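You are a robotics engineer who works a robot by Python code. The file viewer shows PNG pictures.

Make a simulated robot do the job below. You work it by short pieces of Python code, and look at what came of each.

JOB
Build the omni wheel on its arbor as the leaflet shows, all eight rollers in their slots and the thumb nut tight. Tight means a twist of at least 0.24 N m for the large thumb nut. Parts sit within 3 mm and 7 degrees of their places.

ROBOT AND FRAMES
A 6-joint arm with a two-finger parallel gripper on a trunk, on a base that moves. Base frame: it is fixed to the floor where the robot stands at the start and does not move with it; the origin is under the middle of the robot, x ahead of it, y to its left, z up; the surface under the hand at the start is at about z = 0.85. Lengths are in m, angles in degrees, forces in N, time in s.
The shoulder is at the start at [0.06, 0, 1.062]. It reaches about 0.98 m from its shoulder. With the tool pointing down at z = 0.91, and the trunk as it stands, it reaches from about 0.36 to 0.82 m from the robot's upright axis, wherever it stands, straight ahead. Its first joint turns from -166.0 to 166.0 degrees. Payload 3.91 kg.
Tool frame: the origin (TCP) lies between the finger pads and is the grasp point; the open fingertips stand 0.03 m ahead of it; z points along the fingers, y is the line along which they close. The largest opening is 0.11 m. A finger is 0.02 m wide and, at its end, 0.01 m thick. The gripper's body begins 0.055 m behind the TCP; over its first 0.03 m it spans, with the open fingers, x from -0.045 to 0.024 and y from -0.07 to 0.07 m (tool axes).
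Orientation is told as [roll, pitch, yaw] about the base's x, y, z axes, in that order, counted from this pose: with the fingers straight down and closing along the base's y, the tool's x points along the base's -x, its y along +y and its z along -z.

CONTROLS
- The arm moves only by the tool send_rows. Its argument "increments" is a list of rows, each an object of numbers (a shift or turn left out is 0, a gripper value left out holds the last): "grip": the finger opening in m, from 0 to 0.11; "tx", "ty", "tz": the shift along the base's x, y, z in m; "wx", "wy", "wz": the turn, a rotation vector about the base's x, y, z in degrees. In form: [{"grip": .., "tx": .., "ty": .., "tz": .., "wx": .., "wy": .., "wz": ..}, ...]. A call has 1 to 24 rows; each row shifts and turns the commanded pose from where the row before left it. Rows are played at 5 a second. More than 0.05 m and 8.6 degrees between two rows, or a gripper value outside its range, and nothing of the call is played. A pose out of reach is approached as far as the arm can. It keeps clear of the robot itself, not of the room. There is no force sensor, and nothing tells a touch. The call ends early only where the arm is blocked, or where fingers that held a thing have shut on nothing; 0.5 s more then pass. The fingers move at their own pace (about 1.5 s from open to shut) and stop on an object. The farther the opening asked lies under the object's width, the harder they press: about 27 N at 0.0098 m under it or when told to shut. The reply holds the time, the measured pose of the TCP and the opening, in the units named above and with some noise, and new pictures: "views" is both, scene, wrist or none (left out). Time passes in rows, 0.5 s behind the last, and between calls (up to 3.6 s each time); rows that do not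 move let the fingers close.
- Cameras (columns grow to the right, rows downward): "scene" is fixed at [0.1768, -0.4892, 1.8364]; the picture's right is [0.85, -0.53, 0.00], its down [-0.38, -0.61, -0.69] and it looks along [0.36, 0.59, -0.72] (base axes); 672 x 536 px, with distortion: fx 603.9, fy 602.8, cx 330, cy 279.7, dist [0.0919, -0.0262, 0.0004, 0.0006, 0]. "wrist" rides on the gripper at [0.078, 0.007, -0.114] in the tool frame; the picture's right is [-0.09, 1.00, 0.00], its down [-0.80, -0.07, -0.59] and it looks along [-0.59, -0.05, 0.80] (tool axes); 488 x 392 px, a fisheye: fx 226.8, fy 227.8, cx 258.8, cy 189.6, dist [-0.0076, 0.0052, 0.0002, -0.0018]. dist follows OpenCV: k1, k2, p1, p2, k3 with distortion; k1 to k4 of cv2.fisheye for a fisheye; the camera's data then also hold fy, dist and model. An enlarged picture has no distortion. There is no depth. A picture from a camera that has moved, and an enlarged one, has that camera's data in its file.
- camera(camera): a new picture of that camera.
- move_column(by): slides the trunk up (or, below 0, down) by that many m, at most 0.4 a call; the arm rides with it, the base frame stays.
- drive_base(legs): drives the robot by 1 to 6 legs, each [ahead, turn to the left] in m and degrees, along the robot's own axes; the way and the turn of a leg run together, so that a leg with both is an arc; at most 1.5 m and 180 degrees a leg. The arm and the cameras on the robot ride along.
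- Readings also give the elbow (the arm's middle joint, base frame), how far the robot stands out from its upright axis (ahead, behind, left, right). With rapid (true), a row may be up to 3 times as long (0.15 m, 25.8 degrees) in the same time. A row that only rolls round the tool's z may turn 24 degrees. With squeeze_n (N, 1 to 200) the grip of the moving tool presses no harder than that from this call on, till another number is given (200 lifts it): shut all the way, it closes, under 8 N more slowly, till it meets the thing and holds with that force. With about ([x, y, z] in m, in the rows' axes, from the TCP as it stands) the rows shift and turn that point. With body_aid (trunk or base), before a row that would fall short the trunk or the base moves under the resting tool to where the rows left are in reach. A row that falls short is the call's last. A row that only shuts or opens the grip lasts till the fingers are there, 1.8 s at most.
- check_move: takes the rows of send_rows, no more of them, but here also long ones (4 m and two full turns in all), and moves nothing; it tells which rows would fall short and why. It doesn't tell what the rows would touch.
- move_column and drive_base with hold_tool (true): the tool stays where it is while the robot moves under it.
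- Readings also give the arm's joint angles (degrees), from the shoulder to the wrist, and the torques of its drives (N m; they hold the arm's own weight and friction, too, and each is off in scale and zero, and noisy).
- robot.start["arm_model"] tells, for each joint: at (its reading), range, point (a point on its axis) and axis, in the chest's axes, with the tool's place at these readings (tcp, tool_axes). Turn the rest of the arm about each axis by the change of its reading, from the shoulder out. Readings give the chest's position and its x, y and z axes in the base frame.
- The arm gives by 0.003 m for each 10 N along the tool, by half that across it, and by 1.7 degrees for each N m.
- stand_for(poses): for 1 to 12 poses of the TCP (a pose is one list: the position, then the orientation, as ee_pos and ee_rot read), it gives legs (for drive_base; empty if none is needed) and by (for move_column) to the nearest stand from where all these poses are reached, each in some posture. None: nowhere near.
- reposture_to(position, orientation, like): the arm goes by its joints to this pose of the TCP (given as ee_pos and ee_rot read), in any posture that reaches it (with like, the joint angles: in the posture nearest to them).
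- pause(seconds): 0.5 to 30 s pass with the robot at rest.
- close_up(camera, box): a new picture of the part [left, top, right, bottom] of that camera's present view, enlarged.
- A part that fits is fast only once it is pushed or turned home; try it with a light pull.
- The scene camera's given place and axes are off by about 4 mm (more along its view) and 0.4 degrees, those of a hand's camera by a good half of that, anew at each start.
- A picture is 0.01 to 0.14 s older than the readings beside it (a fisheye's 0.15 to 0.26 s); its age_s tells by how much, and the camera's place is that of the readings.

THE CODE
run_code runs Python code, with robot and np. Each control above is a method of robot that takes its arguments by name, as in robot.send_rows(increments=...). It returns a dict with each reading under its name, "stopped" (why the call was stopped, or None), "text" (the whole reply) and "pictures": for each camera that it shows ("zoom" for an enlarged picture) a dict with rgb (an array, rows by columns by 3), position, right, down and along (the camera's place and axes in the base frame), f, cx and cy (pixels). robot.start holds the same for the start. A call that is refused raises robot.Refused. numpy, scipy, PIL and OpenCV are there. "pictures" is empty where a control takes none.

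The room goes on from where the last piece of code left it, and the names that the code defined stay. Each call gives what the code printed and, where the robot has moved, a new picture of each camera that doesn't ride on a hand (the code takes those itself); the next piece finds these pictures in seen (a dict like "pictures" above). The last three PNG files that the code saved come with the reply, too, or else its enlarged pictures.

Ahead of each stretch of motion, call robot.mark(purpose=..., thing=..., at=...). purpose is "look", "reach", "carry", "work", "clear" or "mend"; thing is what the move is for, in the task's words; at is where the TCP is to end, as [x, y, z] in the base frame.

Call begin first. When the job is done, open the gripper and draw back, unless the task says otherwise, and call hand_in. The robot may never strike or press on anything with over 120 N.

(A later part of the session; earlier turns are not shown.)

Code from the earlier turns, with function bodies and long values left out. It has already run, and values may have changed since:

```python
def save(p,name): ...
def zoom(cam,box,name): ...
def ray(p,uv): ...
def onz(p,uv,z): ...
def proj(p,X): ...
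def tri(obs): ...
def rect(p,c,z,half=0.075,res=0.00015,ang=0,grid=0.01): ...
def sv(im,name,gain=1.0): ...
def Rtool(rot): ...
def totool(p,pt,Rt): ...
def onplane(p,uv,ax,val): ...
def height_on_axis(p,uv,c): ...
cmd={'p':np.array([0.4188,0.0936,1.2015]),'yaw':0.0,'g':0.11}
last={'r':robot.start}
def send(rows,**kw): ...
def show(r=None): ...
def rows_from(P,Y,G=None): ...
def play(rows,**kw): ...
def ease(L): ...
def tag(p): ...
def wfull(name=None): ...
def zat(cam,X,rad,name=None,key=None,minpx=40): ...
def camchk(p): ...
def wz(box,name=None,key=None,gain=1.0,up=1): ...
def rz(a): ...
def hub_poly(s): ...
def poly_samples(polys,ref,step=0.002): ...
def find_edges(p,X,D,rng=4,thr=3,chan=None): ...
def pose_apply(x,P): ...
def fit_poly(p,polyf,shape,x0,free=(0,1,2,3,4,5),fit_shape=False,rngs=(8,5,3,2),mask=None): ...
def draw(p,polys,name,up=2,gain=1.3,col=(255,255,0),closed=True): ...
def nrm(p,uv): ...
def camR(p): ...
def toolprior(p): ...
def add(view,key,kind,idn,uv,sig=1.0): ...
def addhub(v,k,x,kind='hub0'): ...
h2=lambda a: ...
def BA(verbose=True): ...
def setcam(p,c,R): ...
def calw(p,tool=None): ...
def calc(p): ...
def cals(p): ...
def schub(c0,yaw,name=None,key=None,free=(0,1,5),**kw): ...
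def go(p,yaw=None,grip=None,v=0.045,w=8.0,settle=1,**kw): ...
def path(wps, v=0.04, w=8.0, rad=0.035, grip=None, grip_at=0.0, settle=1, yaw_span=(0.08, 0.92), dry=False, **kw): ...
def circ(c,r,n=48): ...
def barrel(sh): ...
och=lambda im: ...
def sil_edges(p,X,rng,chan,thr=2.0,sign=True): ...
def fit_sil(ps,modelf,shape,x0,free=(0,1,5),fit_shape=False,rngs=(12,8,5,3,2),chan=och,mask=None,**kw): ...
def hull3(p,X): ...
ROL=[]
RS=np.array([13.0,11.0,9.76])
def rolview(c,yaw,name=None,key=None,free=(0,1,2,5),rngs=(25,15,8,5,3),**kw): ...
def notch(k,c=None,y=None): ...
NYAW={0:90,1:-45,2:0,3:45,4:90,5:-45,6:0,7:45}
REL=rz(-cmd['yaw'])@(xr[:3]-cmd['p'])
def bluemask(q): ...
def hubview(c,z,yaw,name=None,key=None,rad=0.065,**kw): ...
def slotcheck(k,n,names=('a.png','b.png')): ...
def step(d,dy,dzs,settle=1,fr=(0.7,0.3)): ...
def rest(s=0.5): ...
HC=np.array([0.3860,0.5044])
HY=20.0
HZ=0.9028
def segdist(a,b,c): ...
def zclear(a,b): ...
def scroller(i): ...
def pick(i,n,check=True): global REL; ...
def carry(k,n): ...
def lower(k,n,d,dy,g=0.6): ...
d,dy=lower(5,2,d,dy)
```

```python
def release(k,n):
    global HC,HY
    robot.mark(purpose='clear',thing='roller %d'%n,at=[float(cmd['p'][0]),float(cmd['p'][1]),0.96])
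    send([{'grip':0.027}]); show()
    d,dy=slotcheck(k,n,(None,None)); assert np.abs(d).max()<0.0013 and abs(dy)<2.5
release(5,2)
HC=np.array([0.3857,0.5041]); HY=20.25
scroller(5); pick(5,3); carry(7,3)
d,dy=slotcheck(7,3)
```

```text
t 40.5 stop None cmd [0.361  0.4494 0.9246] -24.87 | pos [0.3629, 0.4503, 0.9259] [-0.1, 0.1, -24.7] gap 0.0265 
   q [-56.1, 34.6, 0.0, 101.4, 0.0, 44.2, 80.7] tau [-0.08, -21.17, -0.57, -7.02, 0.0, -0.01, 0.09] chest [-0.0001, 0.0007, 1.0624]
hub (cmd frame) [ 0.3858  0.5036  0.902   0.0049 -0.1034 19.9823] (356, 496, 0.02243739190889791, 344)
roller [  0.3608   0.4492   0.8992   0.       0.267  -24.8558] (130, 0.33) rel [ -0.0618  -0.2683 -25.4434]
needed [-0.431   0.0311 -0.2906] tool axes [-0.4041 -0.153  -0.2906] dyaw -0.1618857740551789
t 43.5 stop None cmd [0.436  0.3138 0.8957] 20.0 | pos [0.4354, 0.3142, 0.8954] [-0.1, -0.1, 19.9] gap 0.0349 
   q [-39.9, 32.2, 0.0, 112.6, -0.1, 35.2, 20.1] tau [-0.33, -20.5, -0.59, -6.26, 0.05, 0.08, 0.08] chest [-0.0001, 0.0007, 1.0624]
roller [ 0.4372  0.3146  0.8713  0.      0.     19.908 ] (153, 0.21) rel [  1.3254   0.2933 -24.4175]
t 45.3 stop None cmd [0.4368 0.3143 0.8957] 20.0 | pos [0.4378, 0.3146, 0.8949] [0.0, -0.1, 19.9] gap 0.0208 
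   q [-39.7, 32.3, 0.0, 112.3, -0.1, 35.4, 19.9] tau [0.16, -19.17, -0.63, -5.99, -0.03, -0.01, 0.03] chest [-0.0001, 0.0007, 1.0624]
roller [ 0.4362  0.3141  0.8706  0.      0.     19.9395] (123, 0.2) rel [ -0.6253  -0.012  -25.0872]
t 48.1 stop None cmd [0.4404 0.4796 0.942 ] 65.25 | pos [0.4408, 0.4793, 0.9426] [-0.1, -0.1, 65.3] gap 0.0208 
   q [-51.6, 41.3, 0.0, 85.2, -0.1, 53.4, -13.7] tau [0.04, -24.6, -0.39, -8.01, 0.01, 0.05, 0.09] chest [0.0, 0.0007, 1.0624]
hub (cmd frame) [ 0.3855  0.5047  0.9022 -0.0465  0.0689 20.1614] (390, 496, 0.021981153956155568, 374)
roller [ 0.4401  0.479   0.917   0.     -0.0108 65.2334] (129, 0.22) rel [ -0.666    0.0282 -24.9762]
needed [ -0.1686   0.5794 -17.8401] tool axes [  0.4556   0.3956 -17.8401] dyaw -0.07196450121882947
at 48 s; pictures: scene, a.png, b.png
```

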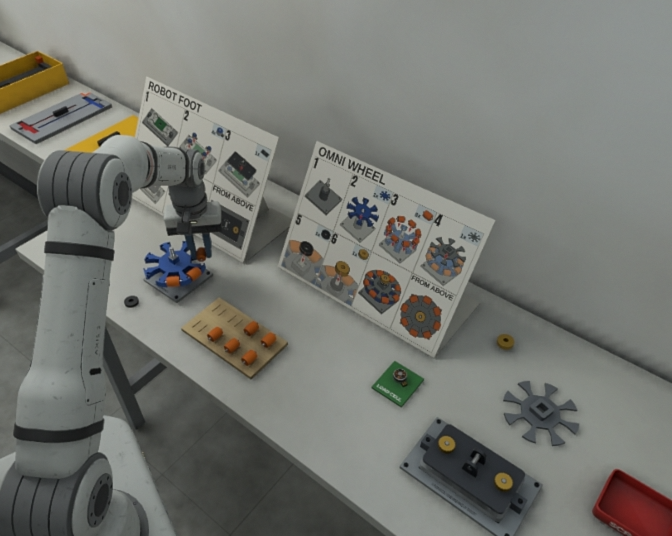

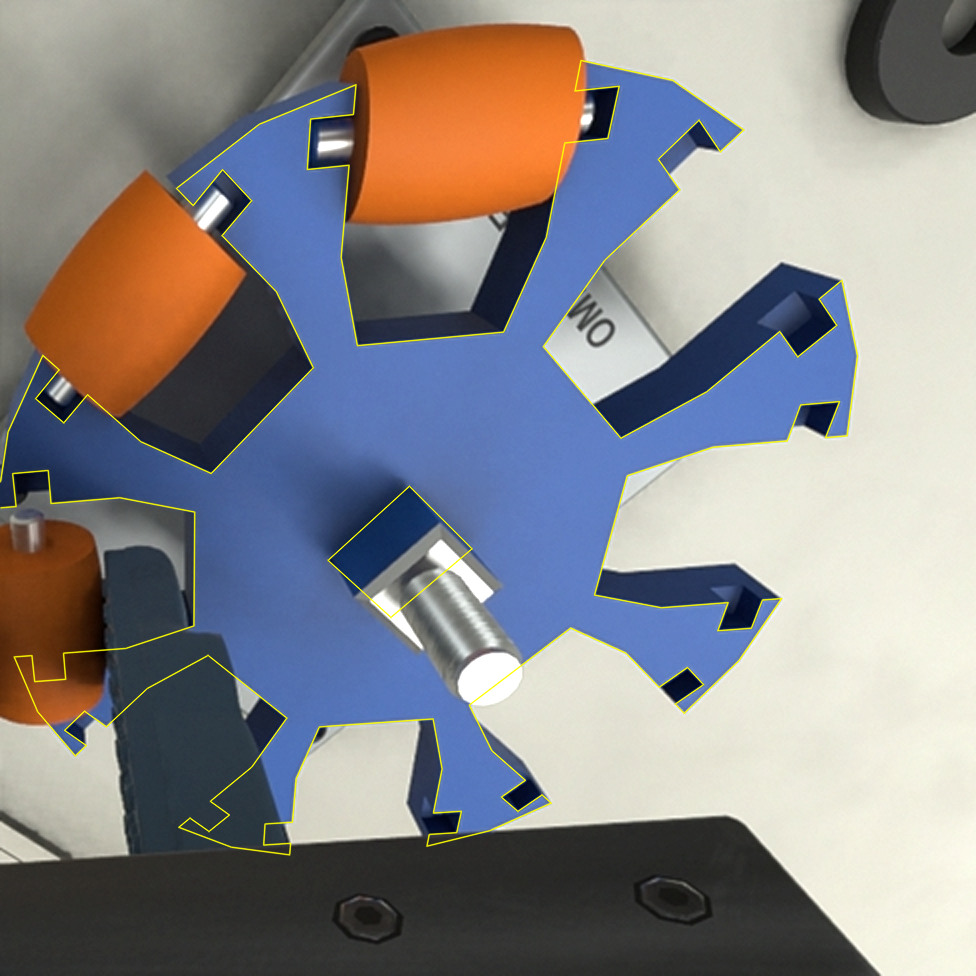

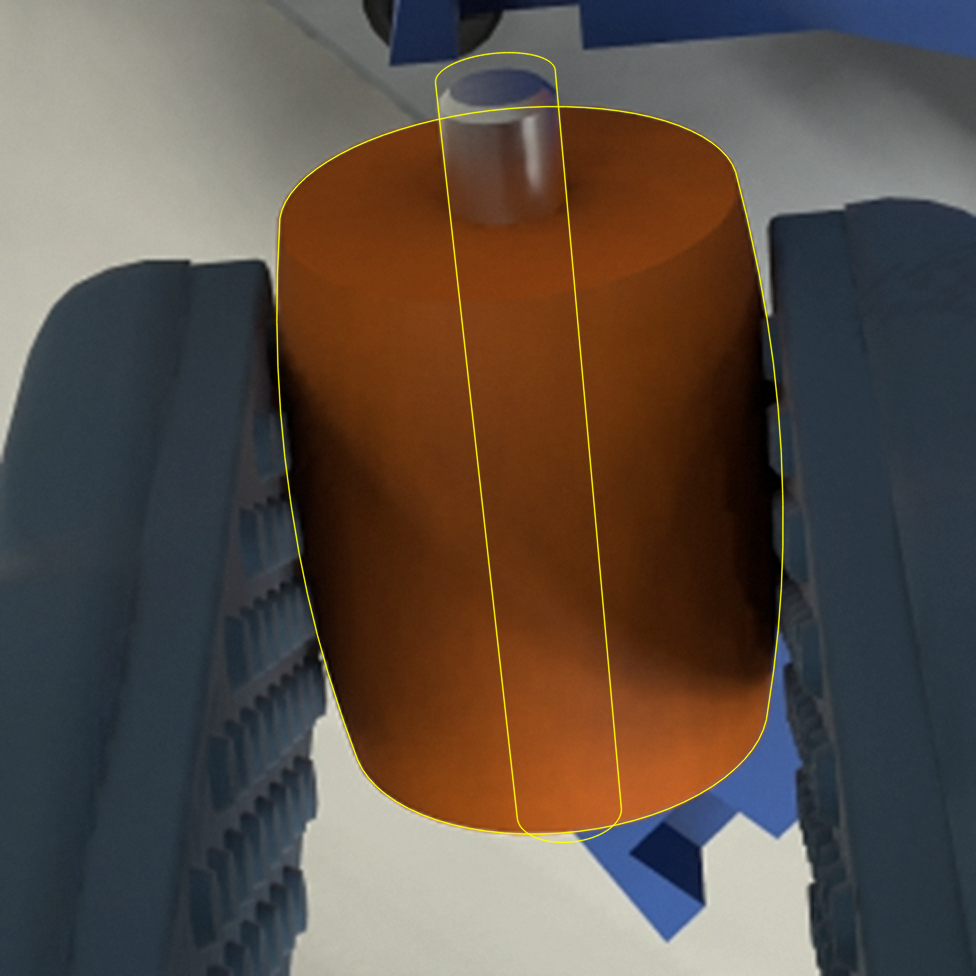

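```python
def pick(i,n):
    global REL
    R=ROL[i]; t=R[:2]+[-0.0006,-0.0002]; zc=zclear(cmd['p'],t)
    robot.mark(purpose='reach',thing='roller %d'%n,at=[float(t[0]),float(t[1]),0.8957])
    path([[cmd['p'][0],cmd['p'][1],zc],[*t,zc],[*t,0.8957]],yaw=20.0,rad=0.024 if zc<0.98 else 0.03,grip=0.035,grip_at=0.2,yaw_span=(0.14,0.85),settle=0); rest(); show()
    x=rolview([*t,0.8705],20,None,'pre%d'%n); rel=rz(-cmd['yaw'])@(x[:3]-cmd['p'])
    assert abs(rel[0])<0.0025 and abs(rel[1])<0.003 and abs(rel[2]+0.0252)<0.002
    rows=[{'grip':0.0}]
    if abs(rel[0])>0.001 or abs(rel[1])>0.0015:
        e=(x[:3]-cmd['p'])*0.5; rows=[{'tx':float(e[0]),'ty':float(e[1]),'grip':0.0},{'grip':0.0}]
    send(rows); show(); assert 0.019<last['r']['finger_gap']<0.0225
    x=rolview(x[:3],20,None,'in%d'%n,rngs=(15,8,5,3)); REL=rz(-cmd['yaw'])@(x[:3]-cmd['p'])
def finish(k,n,d,dy):
    assert np.abs(d[:2]).max()<0.002 and abs(dy)<2
    d,dy=lower(k,n,d,dy)
    assert np.abs(d[:2]).max()<0.0012 and abs(d[2])<0.0016
    release(k,n)
finish(7,3,d,dy)
HC=np.array([0.3857,0.5044]); HY=20.15
scroller(1); pick(1,4); carry(4,4)
d,dy=slotcheck(4,4)
```

```text
t 49.4 stop None cmd [0.4403 0.4799 0.925 ] 65.21 | pos [0.4404, 0.4804, 0.9252] [-0.1, -0.1, 65.3] gap 0.0208 
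   q [-51.7, 42.6, 0.0, 85.8, -0.1, 51.5, -13.6] tau [0.47, -24.08, -0.25, -8.22, 0.04, 0.07, 0.0] chest [-0.0001, 0.0007, 1.0624]
hub (cmd frame) [ 0.3862  0.5049  0.9023 -0.0488  0.0429 20.0934] (360, 496, 0.02237269767053257, 345)
roller [ 0.44    0.4793  0.9     0.      0.3536 65.1896] (105, 0.33) rel [ -0.672    0.0262 -24.9159]
needed [ 0.5495  0.2794 -0.7717] tool axes [ 0.484  -0.3817 -0.7717] dyaw -0.0961949749703166
t 50.5 stop None cmd [0.4403 0.4799 0.925 ] 65.21 | pos [0.4407, 0.4805, 0.925] [-0.1, -0.1, 65.3] gap 0.0266 
   q [-51.6, 42.7, 0.0, 85.8, -0.1, 51.5, -13.6] tau [-0.11, -24.28, -0.36, -7.89, 0.06, 0.04, 0.09] chest [-0.0001, 0.0007, 1.0624]
hub (cmd frame) [ 0.386   0.5048  0.9025 -0.0175  0.0235 20.0927] (355, 496, 0.018226741575569146, 345)
roller [ 0.4402  0.4793  0.8999  0.      0.2652 65.2502] (129, 0.25) rel [ -0.6227  -0.1652 -25.0395]
needed [ 0.2347  0.2335 -0.4315] tool axes [ 0.3104 -0.1151 -0.4315] dyaw -0.1574846721245109
t 53.4 stop None cmd [0.3839 0.2948 0.8957] 20.0 | pos [0.3859, 0.2943, 0.8964] [-0.1, 0.1, 20.1] gap 0.0348 
   q [-42.2, 27.3, 0.0, 121.8, -0.3, 30.9, 22.2] tau [-0.07, -17.91, -0.55, -5.86, 0.0, 0.05, 0.04] chest [-0.0001, 0.0007, 1.0624]
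roller [ 0.3828  0.2953  0.8694  0.      0.     19.5419] (154, 0.2) rel [ -0.8733   0.812  -26.2904]
t 54.6 stop None cmd [0.3839 0.2948 0.8957] 20.0 | pos [0.3859, 0.2949, 0.8961] [-0.1, 0.1, 19.8] gap 0.0205 
   q [-42.2, 27.4, 0.0, 121.8, -0.2, 30.9, 22.6] tau [-0.12, -16.71, -0.68, -5.82, -0.03, 0.02, 0.12] chest [-0.0001, 0.0007, 1.0624]
roller [ 0.383   0.2944  0.8694  0.      0.     19.9641] (127, 0.22) rel [ -1.0085  -0.0482 -26.2926]
t 58.5 stop None cmd [0.329  0.4847 0.942 ] 110.15 | pos [0.3287, 0.485, 0.9425] [-0.1, -0.1, 110.2] gap 0.0205 
   q [-61.1, 34.3, 0.0, 98.4, 0.0, 47.1, -49.1] tau [0.16, -22.11, -0.53, -7.77, 0.02, 0.02, 0.08] chest [-0.0001, 0.0007, 1.0624]
hub (cmd frame) [ 0.3867  0.5038  0.902  -0.0121 -0.0909 20.112 ] (355, 496, 0.017179973237013497, 346)
roller [  0.3294   0.4837   0.9157   0.      -0.021  110.1274] (130, 0.19) rel [ -1.0072  -0.0743 -26.2884]
needed [  0.9574  -0.5559 -16.7898] tool axes [ -0.8517  -0.7073 -16.7898] dyaw -0.015403641920684663
at 59 s; pictures: scene, a.png, b.png
```

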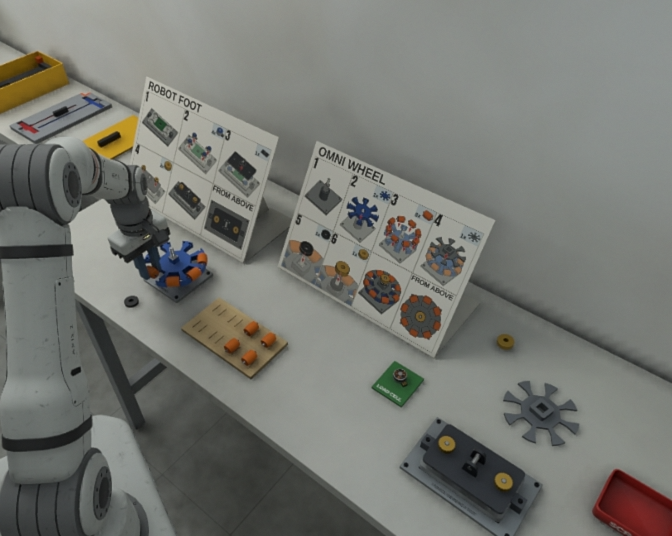

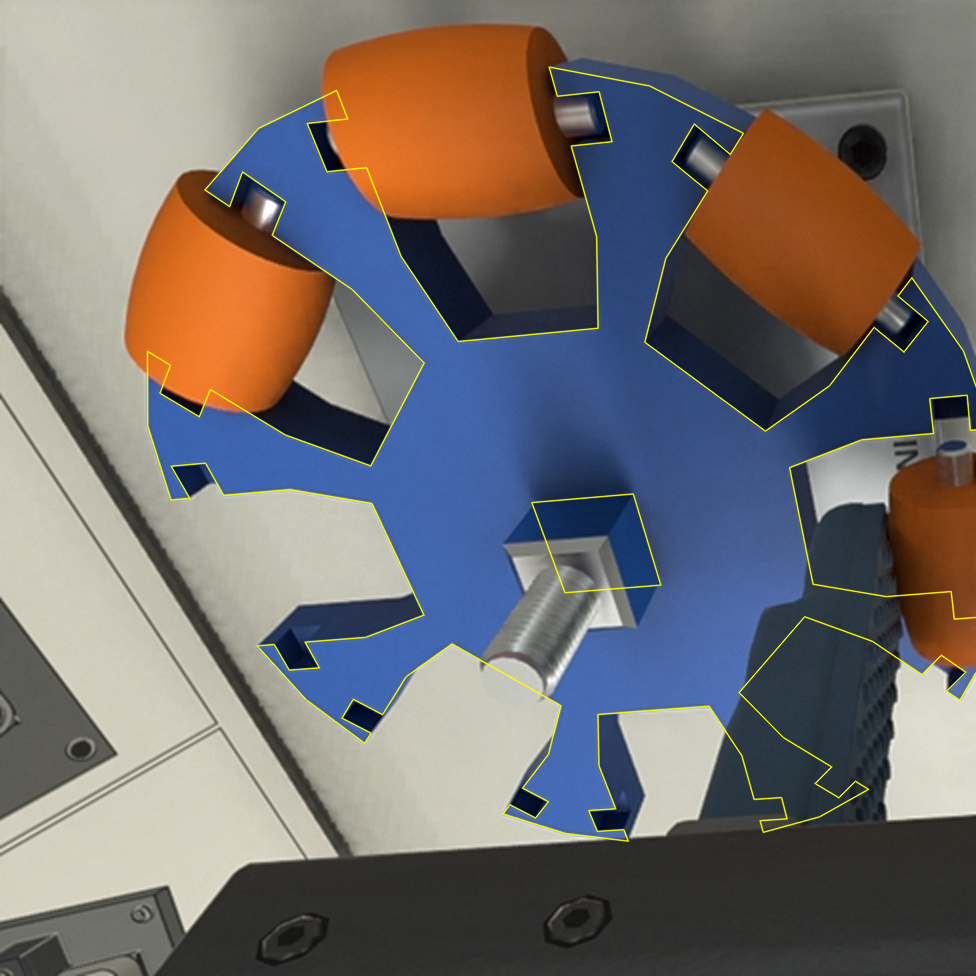

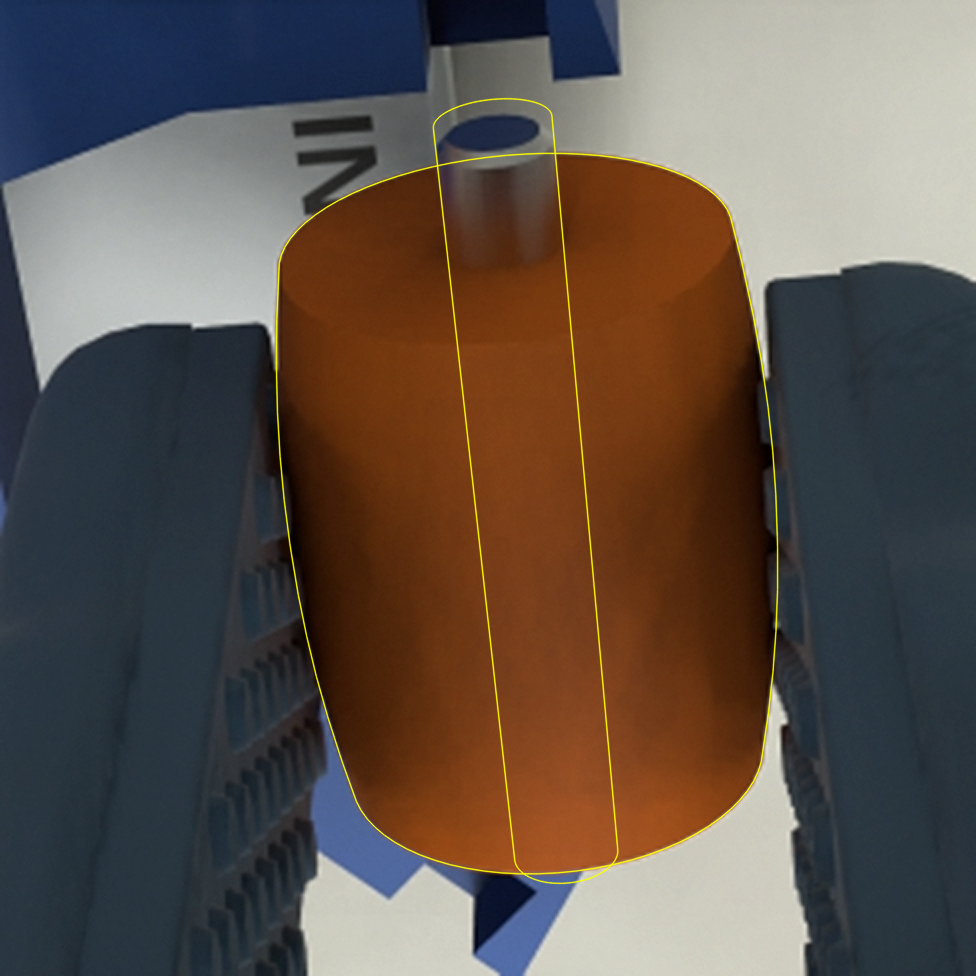

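```python
finish(4,4,d,dy)
HC=np.array([0.3860,0.5043]); HY=20.1
scroller(6); pick(6,5); carry(0,5)
d,dy=slotcheck(0,5)
```

```text
t 59.8 stop None cmd [0.3296 0.4843 0.9261] 110.14 | pos [0.3304, 0.4853, 0.9251] [-0.1, -0.1, 110.2] gap 0.0205 
   q [-60.9, 35.8, 0.0, 98.9, 0.0, 45.2, -49.2] tau [-0.22, -21.66, -0.43, -7.5, -0.1, 0.11, 0.08] chest [-0.0001, 0.0008, 1.0624]
hub (cmd frame) [ 0.386   0.5041  0.9027 -0.0481 -0.0854 20.1062] (330, 496, 0.007194537706133755, 321)
roller [  0.3299   0.4834   0.8998   0.       0.4298 110.068 ] (108, 0.3) rel [ -0.9604  -0.0628 -26.2941]
needed [-0.3263  0.0386 -0.2066] tool axes [ 0.1486  0.2931 -0.2066] dyaw 0.038168638399625365
t 61.1 stop None cmd [0.3296 0.4843 0.9261] 110.14 | pos [0.3304, 0.4853, 0.925] [-0.1, -0.1, 110.2] gap 0.027 
   q [-60.9, 35.8, 0.0, 98.8, 0.0, 45.2, -49.3] tau [-0.04, -22.01, -0.36, -7.49, 0.02, 0.0, 0.0] chest [-0.0001, 0.0007, 1.0624]
hub (cmd frame) [ 0.3859  0.5041  0.9028 -0.0522 -0.0856 20.1075] (324, 496, 0.015908449620616757, 312)
roller [  0.33     0.4835   0.8997   0.       0.1112 110.0754] (128, 0.21) rel [ -0.9167  -0.0863 -26.4007]
needed [-0.3941 -0.0616  0.0293] tool axes [0.0779 0.3913 0.0293] dyaw 0.03205446982767057
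t 65.2 stop None cmd [0.4527 0.2688 0.8957] 20.0 | pos [0.4529, 0.2683, 0.8956] [0.2, -0.1, 19.9] gap 0.0349 
   q [-34.3, 30.8, 0.0, 115.2, 0.3, 33.8, 14.0] tau [-0.18, -19.56, -0.32, -5.8, 0.01, 0.11, 0.07] chest [-0.0001, 0.0007, 1.0624]
roller [ 0.4529  0.2688  0.8702  0.      0.     19.778 ] (153, 0.21) rel [  0.1607  -0.1219 -25.4913]
t 66.4 stop None cmd [0.4527 0.2688 0.8957] 20.0 | pos [0.4524, 0.2678, 0.8954] [0.2, 0.0, 20.0] gap 0.0208 
   q [-34.3, 30.7, 0.0, 115.3, 0.3, 33.8, 14.0] tau [0.08, -19.62, -0.53, -5.91, 0.08, 0.03, 0.03] chest [-0.0001, 0.0006, 1.0624]
roller [ 0.4527  0.2688  0.8707  0.      0.     20.0054] (122, 0.17) rel [ -0.0619   0.0134 -24.9922]
t 70.4 stop None cmd [0.4423 0.525  0.942 ] 110.1 | pos [0.4427, 0.5239, 0.945] [-0.1, 0.2, 110.1] gap 0.0208 
   q [-53.9, 46.1, 0.0, 75.6, -0.2, 58.2, -56.1] tau [0.24, -26.0, -0.29, -8.58, 0.02, 0.02, 0.05] chest [-0.0001, 0.0007, 1.0624]
hub (cmd frame) [ 0.3851  0.5058  0.9003  0.0779  0.0228 20.1975] (374, 496, 0.029935938610087413, 360)
roller [  0.4423   0.5251   0.9165   0.       0.1264 110.0368] (127, 0.21) rel [  0.1295  -0.0569 -25.4526]
needed [ -0.9182   1.3638 -19.2726] tool axes [  1.5963   0.3936 -19.2726] dyaw 0.16066278894354014
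at 70 s; pictures: scene, a.png, b.png
```

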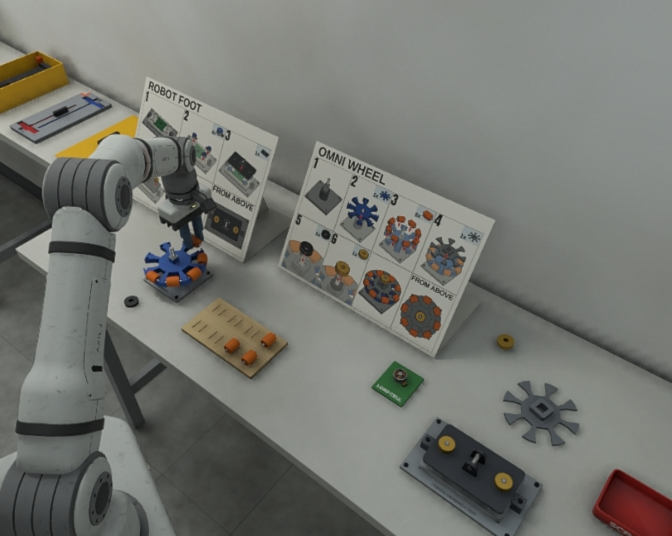

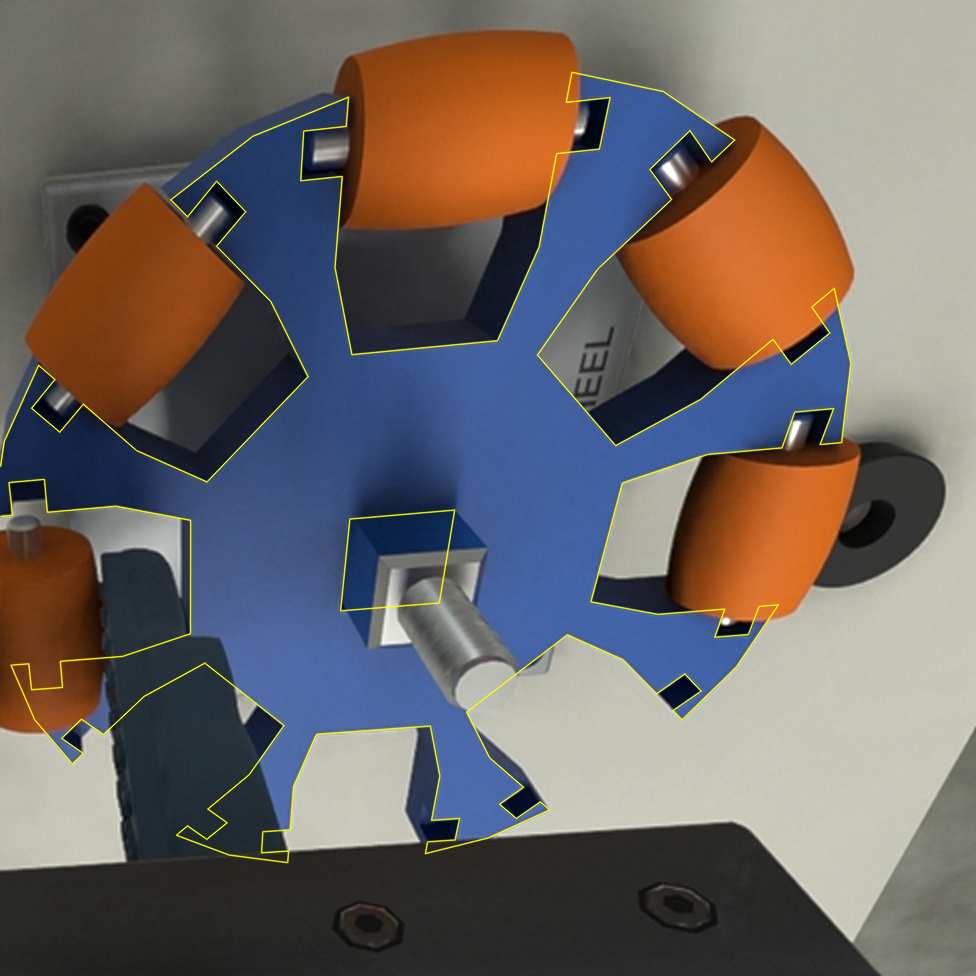

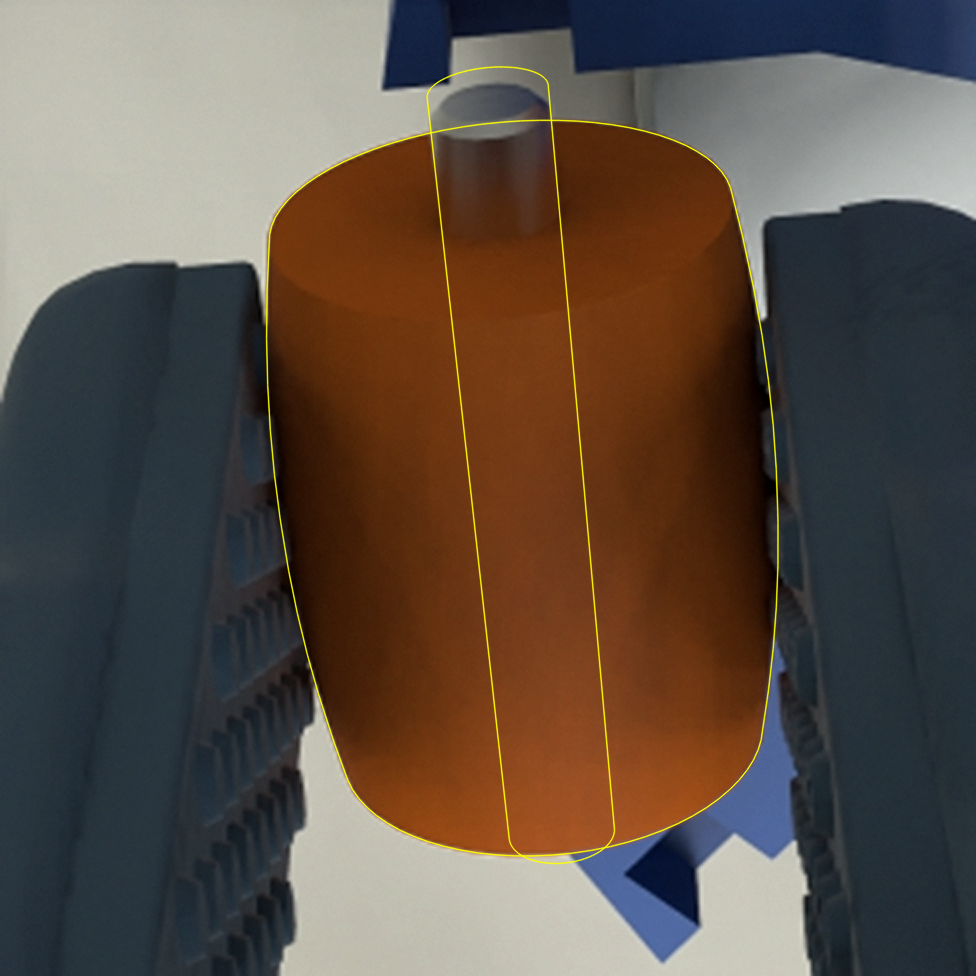

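```python
step(d*0.6,dy*0.6,[-0.0015,-0.0015],settle=0); rest()
d,dy=slotcheck(0,5,(None,'b.png'))
```

```text
t 71.2 stop None cmd [0.4418 0.5258 0.939 ] 110.2 | pos [0.4419, 0.5258, 0.9411] [-0.1, 0.2, 110.1] gap 0.0208 
   q [-54.1, 46.4, 0.0, 75.7, -0.2, 57.9, -55.9] tau [0.11, -25.12, -0.38, -8.46, 0.01, -0.02, 0.04] chest [-0.0001, 0.0007, 1.0624]
hub (cmd frame) [ 0.386   0.505   0.901   0.099   0.028  20.3008] (365, 496, 0.019907659865186483, 351)
roller [  0.4418   0.5258   0.914    0.       0.154  110.1586] (131, 0.2) rel [ -0.0101   0.0247 -25.0429]
needed [  0.5531   0.0385 -15.9587] tool axes [ -0.1549  -0.5324 -15.9587] dyaw 0.14217158709395505
at 72 s; pictures: scene, b.png
```

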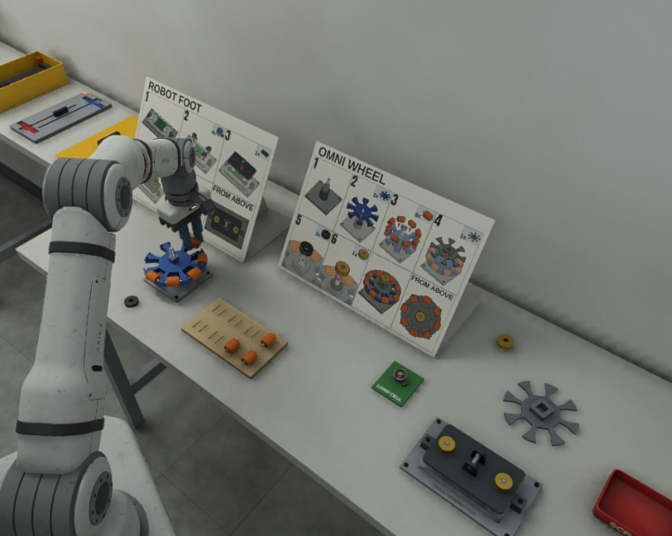

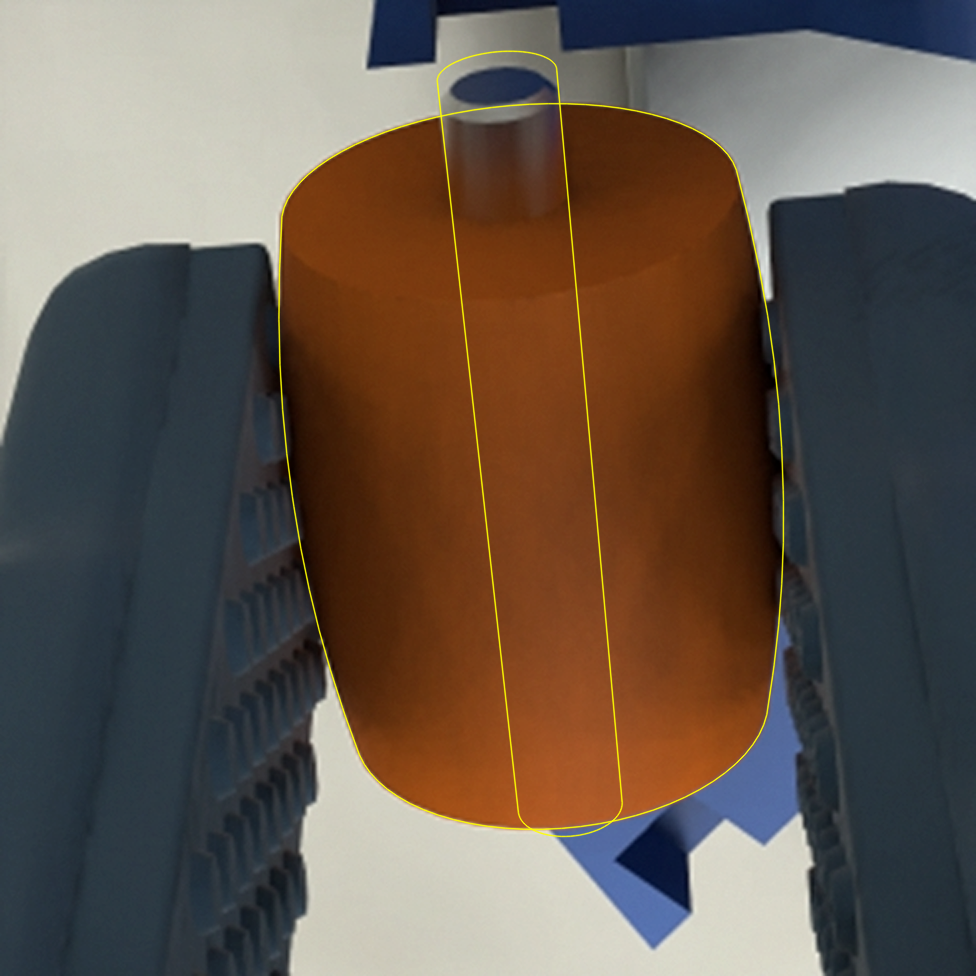

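```python
finish(0,5,d,dy)
HC=np.array([0.3860,0.5045]); HY=20.15
scroller(2); pick(2,6); carry(3,6)
d,dy=slotcheck(3,6)
```

```text
t 72.9 stop None cmd [0.4421 0.5258 0.9242] 110.28 | pos [0.4424, 0.5259, 0.9259] [-0.1, 0.2, 110.6] gap 0.0208 
   q [-54.0, 47.7, 0.0, 75.9, -0.2, 56.4, -56.4] tau [0.04, -25.32, -0.32, -8.34, 0.12, -0.07, 0.03] chest [-0.0001, 0.0007, 1.0624]
hub (cmd frame) [ 0.3856  0.5049  0.9016  0.059   0.047  19.8677] (346, 496, 0.02500643956344582, 334)
roller [  0.4421   0.5258   0.8993   0.       0.4341 110.2438] (106, 0.31) rel [ -0.0161   0.0265 -24.9833]
needed [-0.0789 -0.466  -0.6977] tool axes [-0.4097  0.2356 -0.6977] dyaw -0.3761896075799882
t 74.1 stop None cmd [0.4421 0.5258 0.9242] 110.28 | pos [0.4427, 0.5261, 0.9254] [-0.1, 0.2, 110.6] gap 0.0269 
   q [-54.0, 47.7, 0.0, 75.9, -0.1, 56.4, -56.5] tau [0.05, -25.93, -0.37, -8.11, 0.02, 0.06, 0.06] chest [0.0, 0.0007, 1.0624]
hub (cmd frame) [ 0.3847  0.5045  0.902   0.0507  0.0284 19.9675] (343, 496, 0.010941970863787525, 328)
roller [  0.4412   0.5257   0.8992   0.       0.0993 110.2089] (131, 0.2) rel [  0.2183   0.9463 -25.062 ]
needed [-0.0432 -0.6627 -0.2215] tool axes [-0.6066  0.2702 -0.2215] dyaw -0.24134521481977345
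t 78.2 stop None cmd [0.4002 0.2498 0.8957] 20.0 | pos [0.4012, 0.2502, 0.896] [0.1, 0.0, 19.9] gap 0.0349 
   q [-36.2, 25.8, 0.0, 124.8, 0.0, 29.5, 16.2] tau [0.0, -16.87, -0.2, -5.25, 0.04, 0.0, 0.09] chest [-0.0001, 0.0007, 1.0624]
roller [ 0.4002  0.2502  0.8692  0.      0.     19.8127] (154, 0.21) rel [  0.1074   0.3948 -26.4795]
t 80.0 stop None cmd [0.4002 0.2498 0.8957] 20.0 | pos [0.4013, 0.2504, 0.8965] [0.0, 0.0, 19.9] gap 0.0208 
   q [-36.3, 25.8, 0.0, 124.8, -0.2, 29.5, 16.5] tau [-1.39, -14.95, -0.41, -4.17, 0.37, 0.07, -0.02] chest [-0.0001, 0.0004, 1.0624]
roller [ 0.4003  0.2498  0.8687  0.      0.     20.2502] (126, 0.19) rel [  0.0915  -0.0039 -26.9674]
t 83.6 stop None cmd [0.3315 0.5296 0.942 ] 65.15 | pos [0.3316, 0.5316, 0.9425] [-0.2, -0.1, 65.3] gap 0.0208 
   q [-63.0, 39.4, 0.0, 89.0, -0.2, 51.6, -2.1] tau [-0.04, -23.11, -0.44, -8.2, 0.03, 0.13, 0.04] chest [-0.0002, 0.0007, 1.0624]
hub (cmd frame) [ 0.3851  0.5019  0.9022 -0.0516 -0.0123 20.1334] (353, 496, 0.213222300984985, 332)
roller [ 0.3317  0.5298  0.9147  0.      0.5878 65.3513] (133, 0.2) rel [  0.2523  -0.0721 -27.3294]
needed [ -1.0404  -2.7249 -15.5523] tool axes [ -2.9098  -0.2011 -15.5523] dyaw -0.21786486370206148
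at 84 s; pictures: scene, a.png, b.png
```

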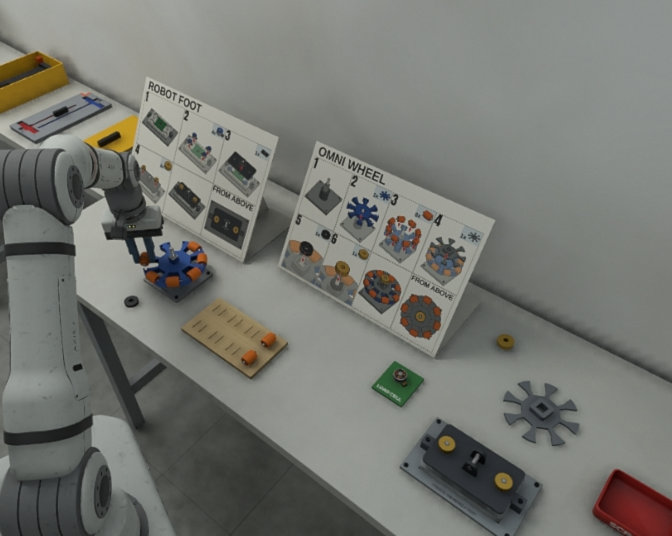

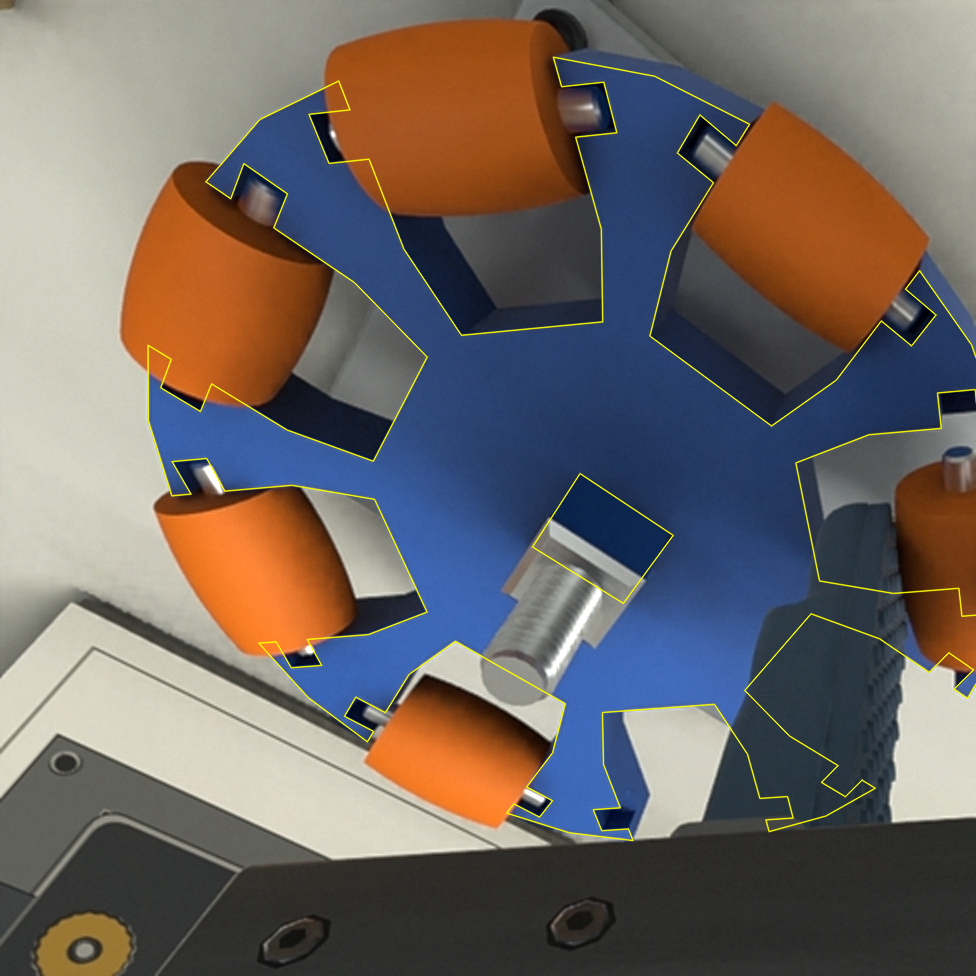

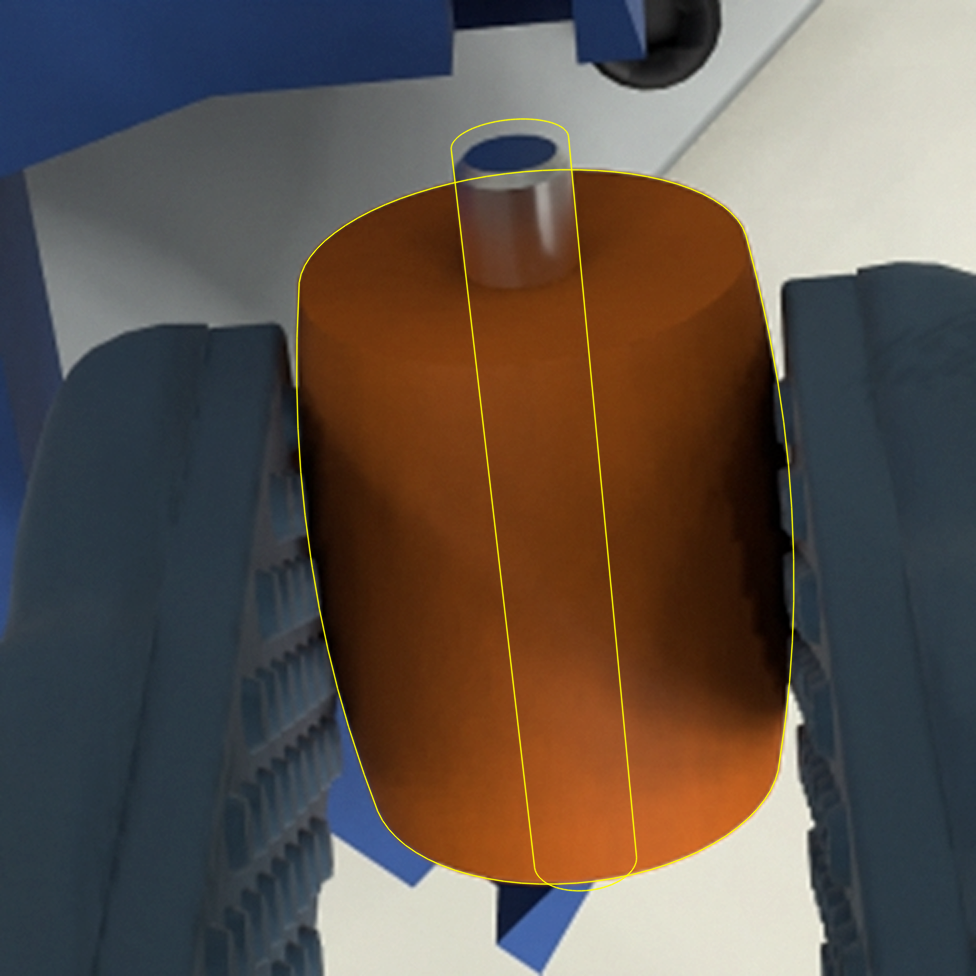

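```python
step(d*0.6,dy*0.6,[-0.0004,-0.0004],settle=0); rest()
d,dy=slotcheck(3,6,(None,'b.png'))
```

```text
t 84.2 stop None cmd [0.3309 0.528  0.9412] 65.02 | pos [0.3318, 0.5293, 0.9414] [-0.1, -0.1, 65.3] gap 0.0208 
   q [-62.9, 39.2, 0.0, 89.4, -0.2, 51.3, -2.2] tau [0.03, -23.63, -0.6, -8.01, -0.01, 0.07, 0.09] chest [-0.0002, 0.0006, 1.0624]
hub (cmd frame) [ 0.3847  0.5026  0.9021 -0.0719 -0.0287 20.0126] (346, 496, 0.2337154136251628, 332)
roller [ 0.3311  0.5282  0.9139  0.      0.5419 65.2149] (135, 0.19) rel [  0.2478  -0.0751 -27.3205]
needed [ -0.7732  -0.2725 -14.9011] tool axes [ -0.5735   0.5858 -14.9011] dyaw -0.2023408729767624
at 85 s; pictures: scene, b.png
```

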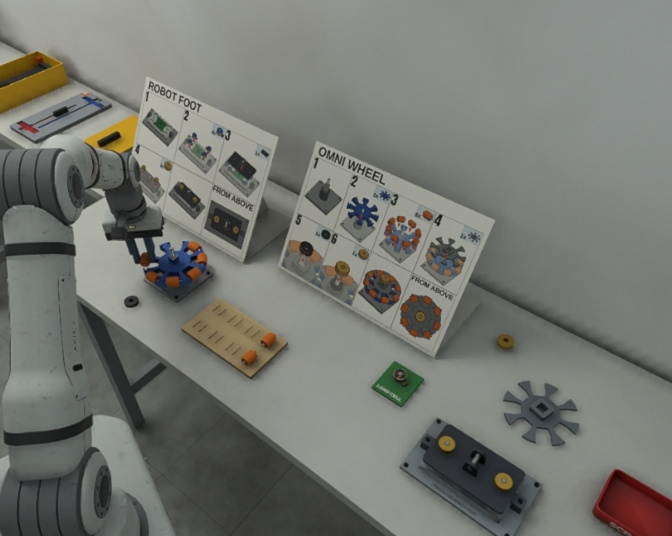

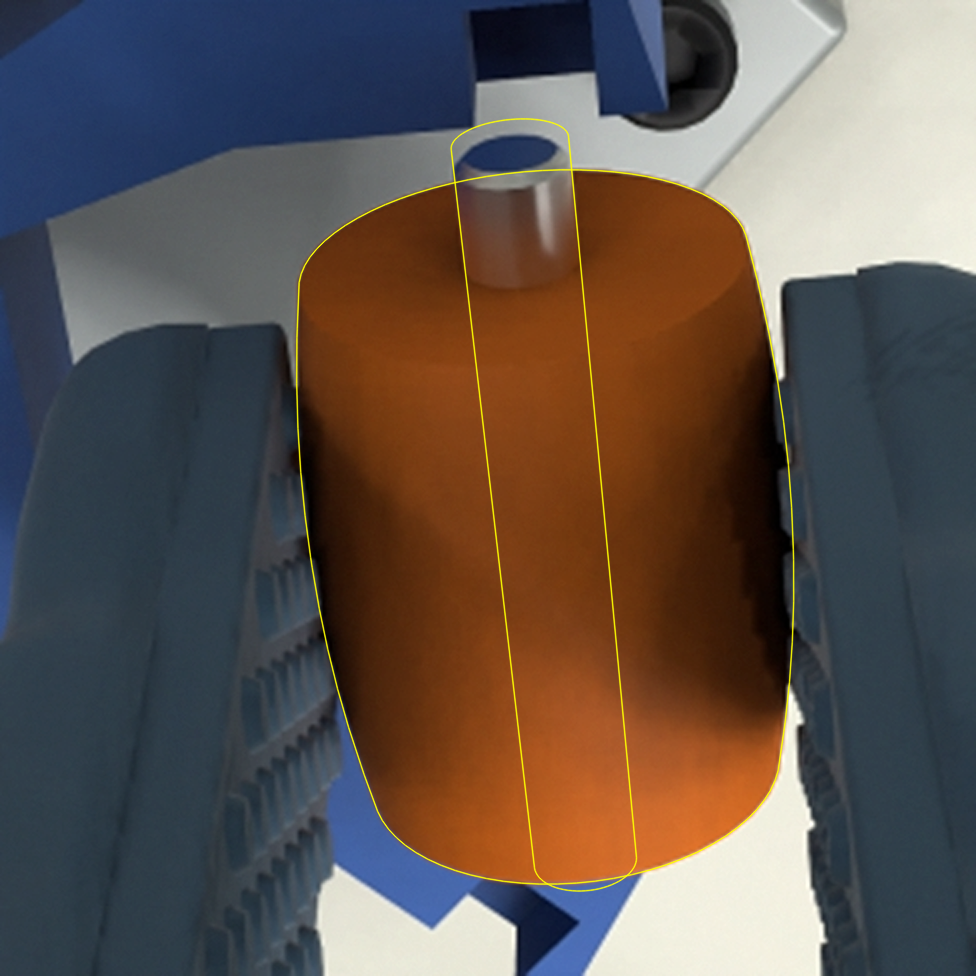

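```python
def pick(i,n,zg=0.8947):
    global REL
    R=ROL[i]; t=R[:2]+[-0.0006,-0.0002]; zc=zclear(cmd['p'],t)
    robot.mark(purpose='reach',thing='roller %d'%n,at=[float(t[0]),float(t[1]),zg])
    path([[cmd['p'][0],cmd['p'][1],zc],[*t,zc],[*t,zg]],yaw=20.0,rad=0.024 if zc<0.98 else 0.03,grip=0.035,grip_at=0.2,yaw_span=(0.14,0.85),settle=0); rest(); show()
    x=rolview([*t,0.8705],20,None,'pre%d'%n); rel=rz(-cmd['yaw'])@(x[:3]-cmd['p'])
    assert abs(rel[0])<0.003 and abs(rel[1])<0.003 and abs(rel[2]+0.0245)<0.002
    rows=[{'grip':0.0}]
    if abs(rel[0])>0.001 or abs(rel[1])>0.0015:
        e=(x[:3]-cmd['p'])*0.5; rows=[{'tx':float(e[0]),'ty':float(e[1]),'grip':0.0},{'grip':0.0}]
    send(rows); show(); assert 0.019<last['r']['finger_gap']<0.0225
    x=rolview(x[:3],20,None,'in%d'%n,rngs=(15,8,5,3)); REL=rz(-cmd['yaw'])@(x[:3]-cmd['p'])
def carry(k,n):
    N=notch(k); yaw=HY+NYAW[k]; o=rz(yaw)@REL; t=N-o[:2]; zc=zclear(cmd['p'],t)
    robot.mark(purpose='carry',thing='roller %d into its slot'%n,at=[float(t[0]),float(t[1]),0.9255])
    path([[cmd['p'][0],cmd['p'][1],zc],[*t,zc],[*t,0.918-REL[2]]],yaw=yaw,rad=0.03,yaw_span=(0.1,0.92),settle=0); rest(0.8); show()
d2=d.copy(); d2[:2]*=0.4
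finish(3,6,d2,dy)
HC=np.array([0.3857,0.5041]); HY=20.1
scroller(7); pick(7,7); carry(1,7)
d,dy=slotcheck(1,7)
```

```text
t 86.1 stop None cmd [0.3307 0.5279 0.927 ] 64.9 | pos [0.3309, 0.5288, 0.9281] [-0.1, -0.1, 65.3] gap 0.0208 
   q [-62.9, 40.2, 0.0, 90.0, -0.2, 49.7, -2.2] tau [0.18, -23.08, -0.31, -7.84, 0.0, 0.01, 0.03] chest [-0.0002, 0.0007, 1.0624]
hub (cmd frame) [ 0.3851  0.503   0.9022 -0.0303 -0.017  19.8906] (326, 496, 0.21457669713965902, 316)
roller [ 0.3307  0.5281  0.9001  0.      1.3636 65.142 ] (110, 0.4) rel [  0.1209   0.0256 -26.869 ]
needed [ 0.0055  0.4302 -0.9143] tool axes [ 0.3919  0.1775 -0.9143] dyaw -0.25135999472369974
t 87.2 stop None cmd [0.3307 0.5279 0.927 ] 64.9 | pos [0.331, 0.529, 0.9276] [-0.1, -0.1, 65.3] gap 0.0269 
   q [-62.9, 40.3, 0.0, 90.0, -0.2, 49.7, -2.2] tau [-0.06, -23.52, -0.61, -7.47, -0.02, 0.01, 0.04] chest [-0.0001, 0.0007, 1.0624]
hub (cmd frame) [ 0.385   0.5029  0.9025 -0.0628 -0.0282 19.8886] (323, 496, 0.22818016871957084, 311)
roller [ 0.3307  0.5281  0.8998  0.      0.299  65.0399] (128, 0.22) rel [  0.1292   0.0207 -27.1895]
needed [-0.0759  0.3342 -0.4097] tool axes [ 0.2704  0.2106 -0.4097] dyaw -0.15136996150168613
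t 91.1 stop None cmd [0.469  0.2237 0.8947] 20.0 | pos [0.4693, 0.2227, 0.8957] [0.0, 0.0, 20.1] gap 0.0348 
   q [-28.6, 30.0, 0.0, 117.0, 0.1, 33.0, 8.5] tau [-0.39, -19.19, -0.29, -6.02, 0.04, 0.03, 0.05] chest [0.0, 0.0007, 1.0624]
roller [ 0.4696  0.2244  0.8698  0.      0.     19.822 ] (153, 0.22) rel [  0.7566   0.4115 -24.8529]
t 92.2 stop None cmd [0.469  0.2237 0.8947] 20.0 | pos [0.4679, 0.2239, 0.8954] [0.1, 0.0, 20.1] gap 0.0209 
   q [-28.6, 29.8, 0.0, 117.1, 0.2, 33.0, 8.3] tau [0.15, -18.03, -0.26, -6.45, -0.05, 0.1, 0.09] chest [-0.0001, 0.0007, 1.0624]
roller [ 0.4702  0.2242  0.8695  0.      0.     19.9359] (125, 0.25) rel [  1.2435   0.0263 -25.2255]
t 96.4 stop None cmd [0.4098 0.559  0.9432] -24.9 | pos [0.4119, 0.5605, 0.9449] [-0.1, -0.2, -24.7] gap 0.0205 
   q [-57.9, 47.9, 0.0, 72.2, -0.1, 59.9, 82.7] tau [0.05, -26.56, -0.53, -8.25, 0.06, 0.02, 0.03] chest [-0.0001, 0.0007, 1.0624]
hub (cmd frame) [ 0.3844  0.503   0.9019 -0.067   0.1217 20.0295] (345, 496, 0.0257958613348513, 335)
roller [  0.411    0.5584   0.9179   0.      -0.0434 -25.1023] (133, 0.19) rel [  1.3473  -0.0132 -25.3581]
needed [ -1.2843  -1.0574 -19.1355] tool axes [ -0.7197  -1.4999 -19.1355] dyaw 0.13178620368317695
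at 96 s; pictures: scene, a.png, b.png
```

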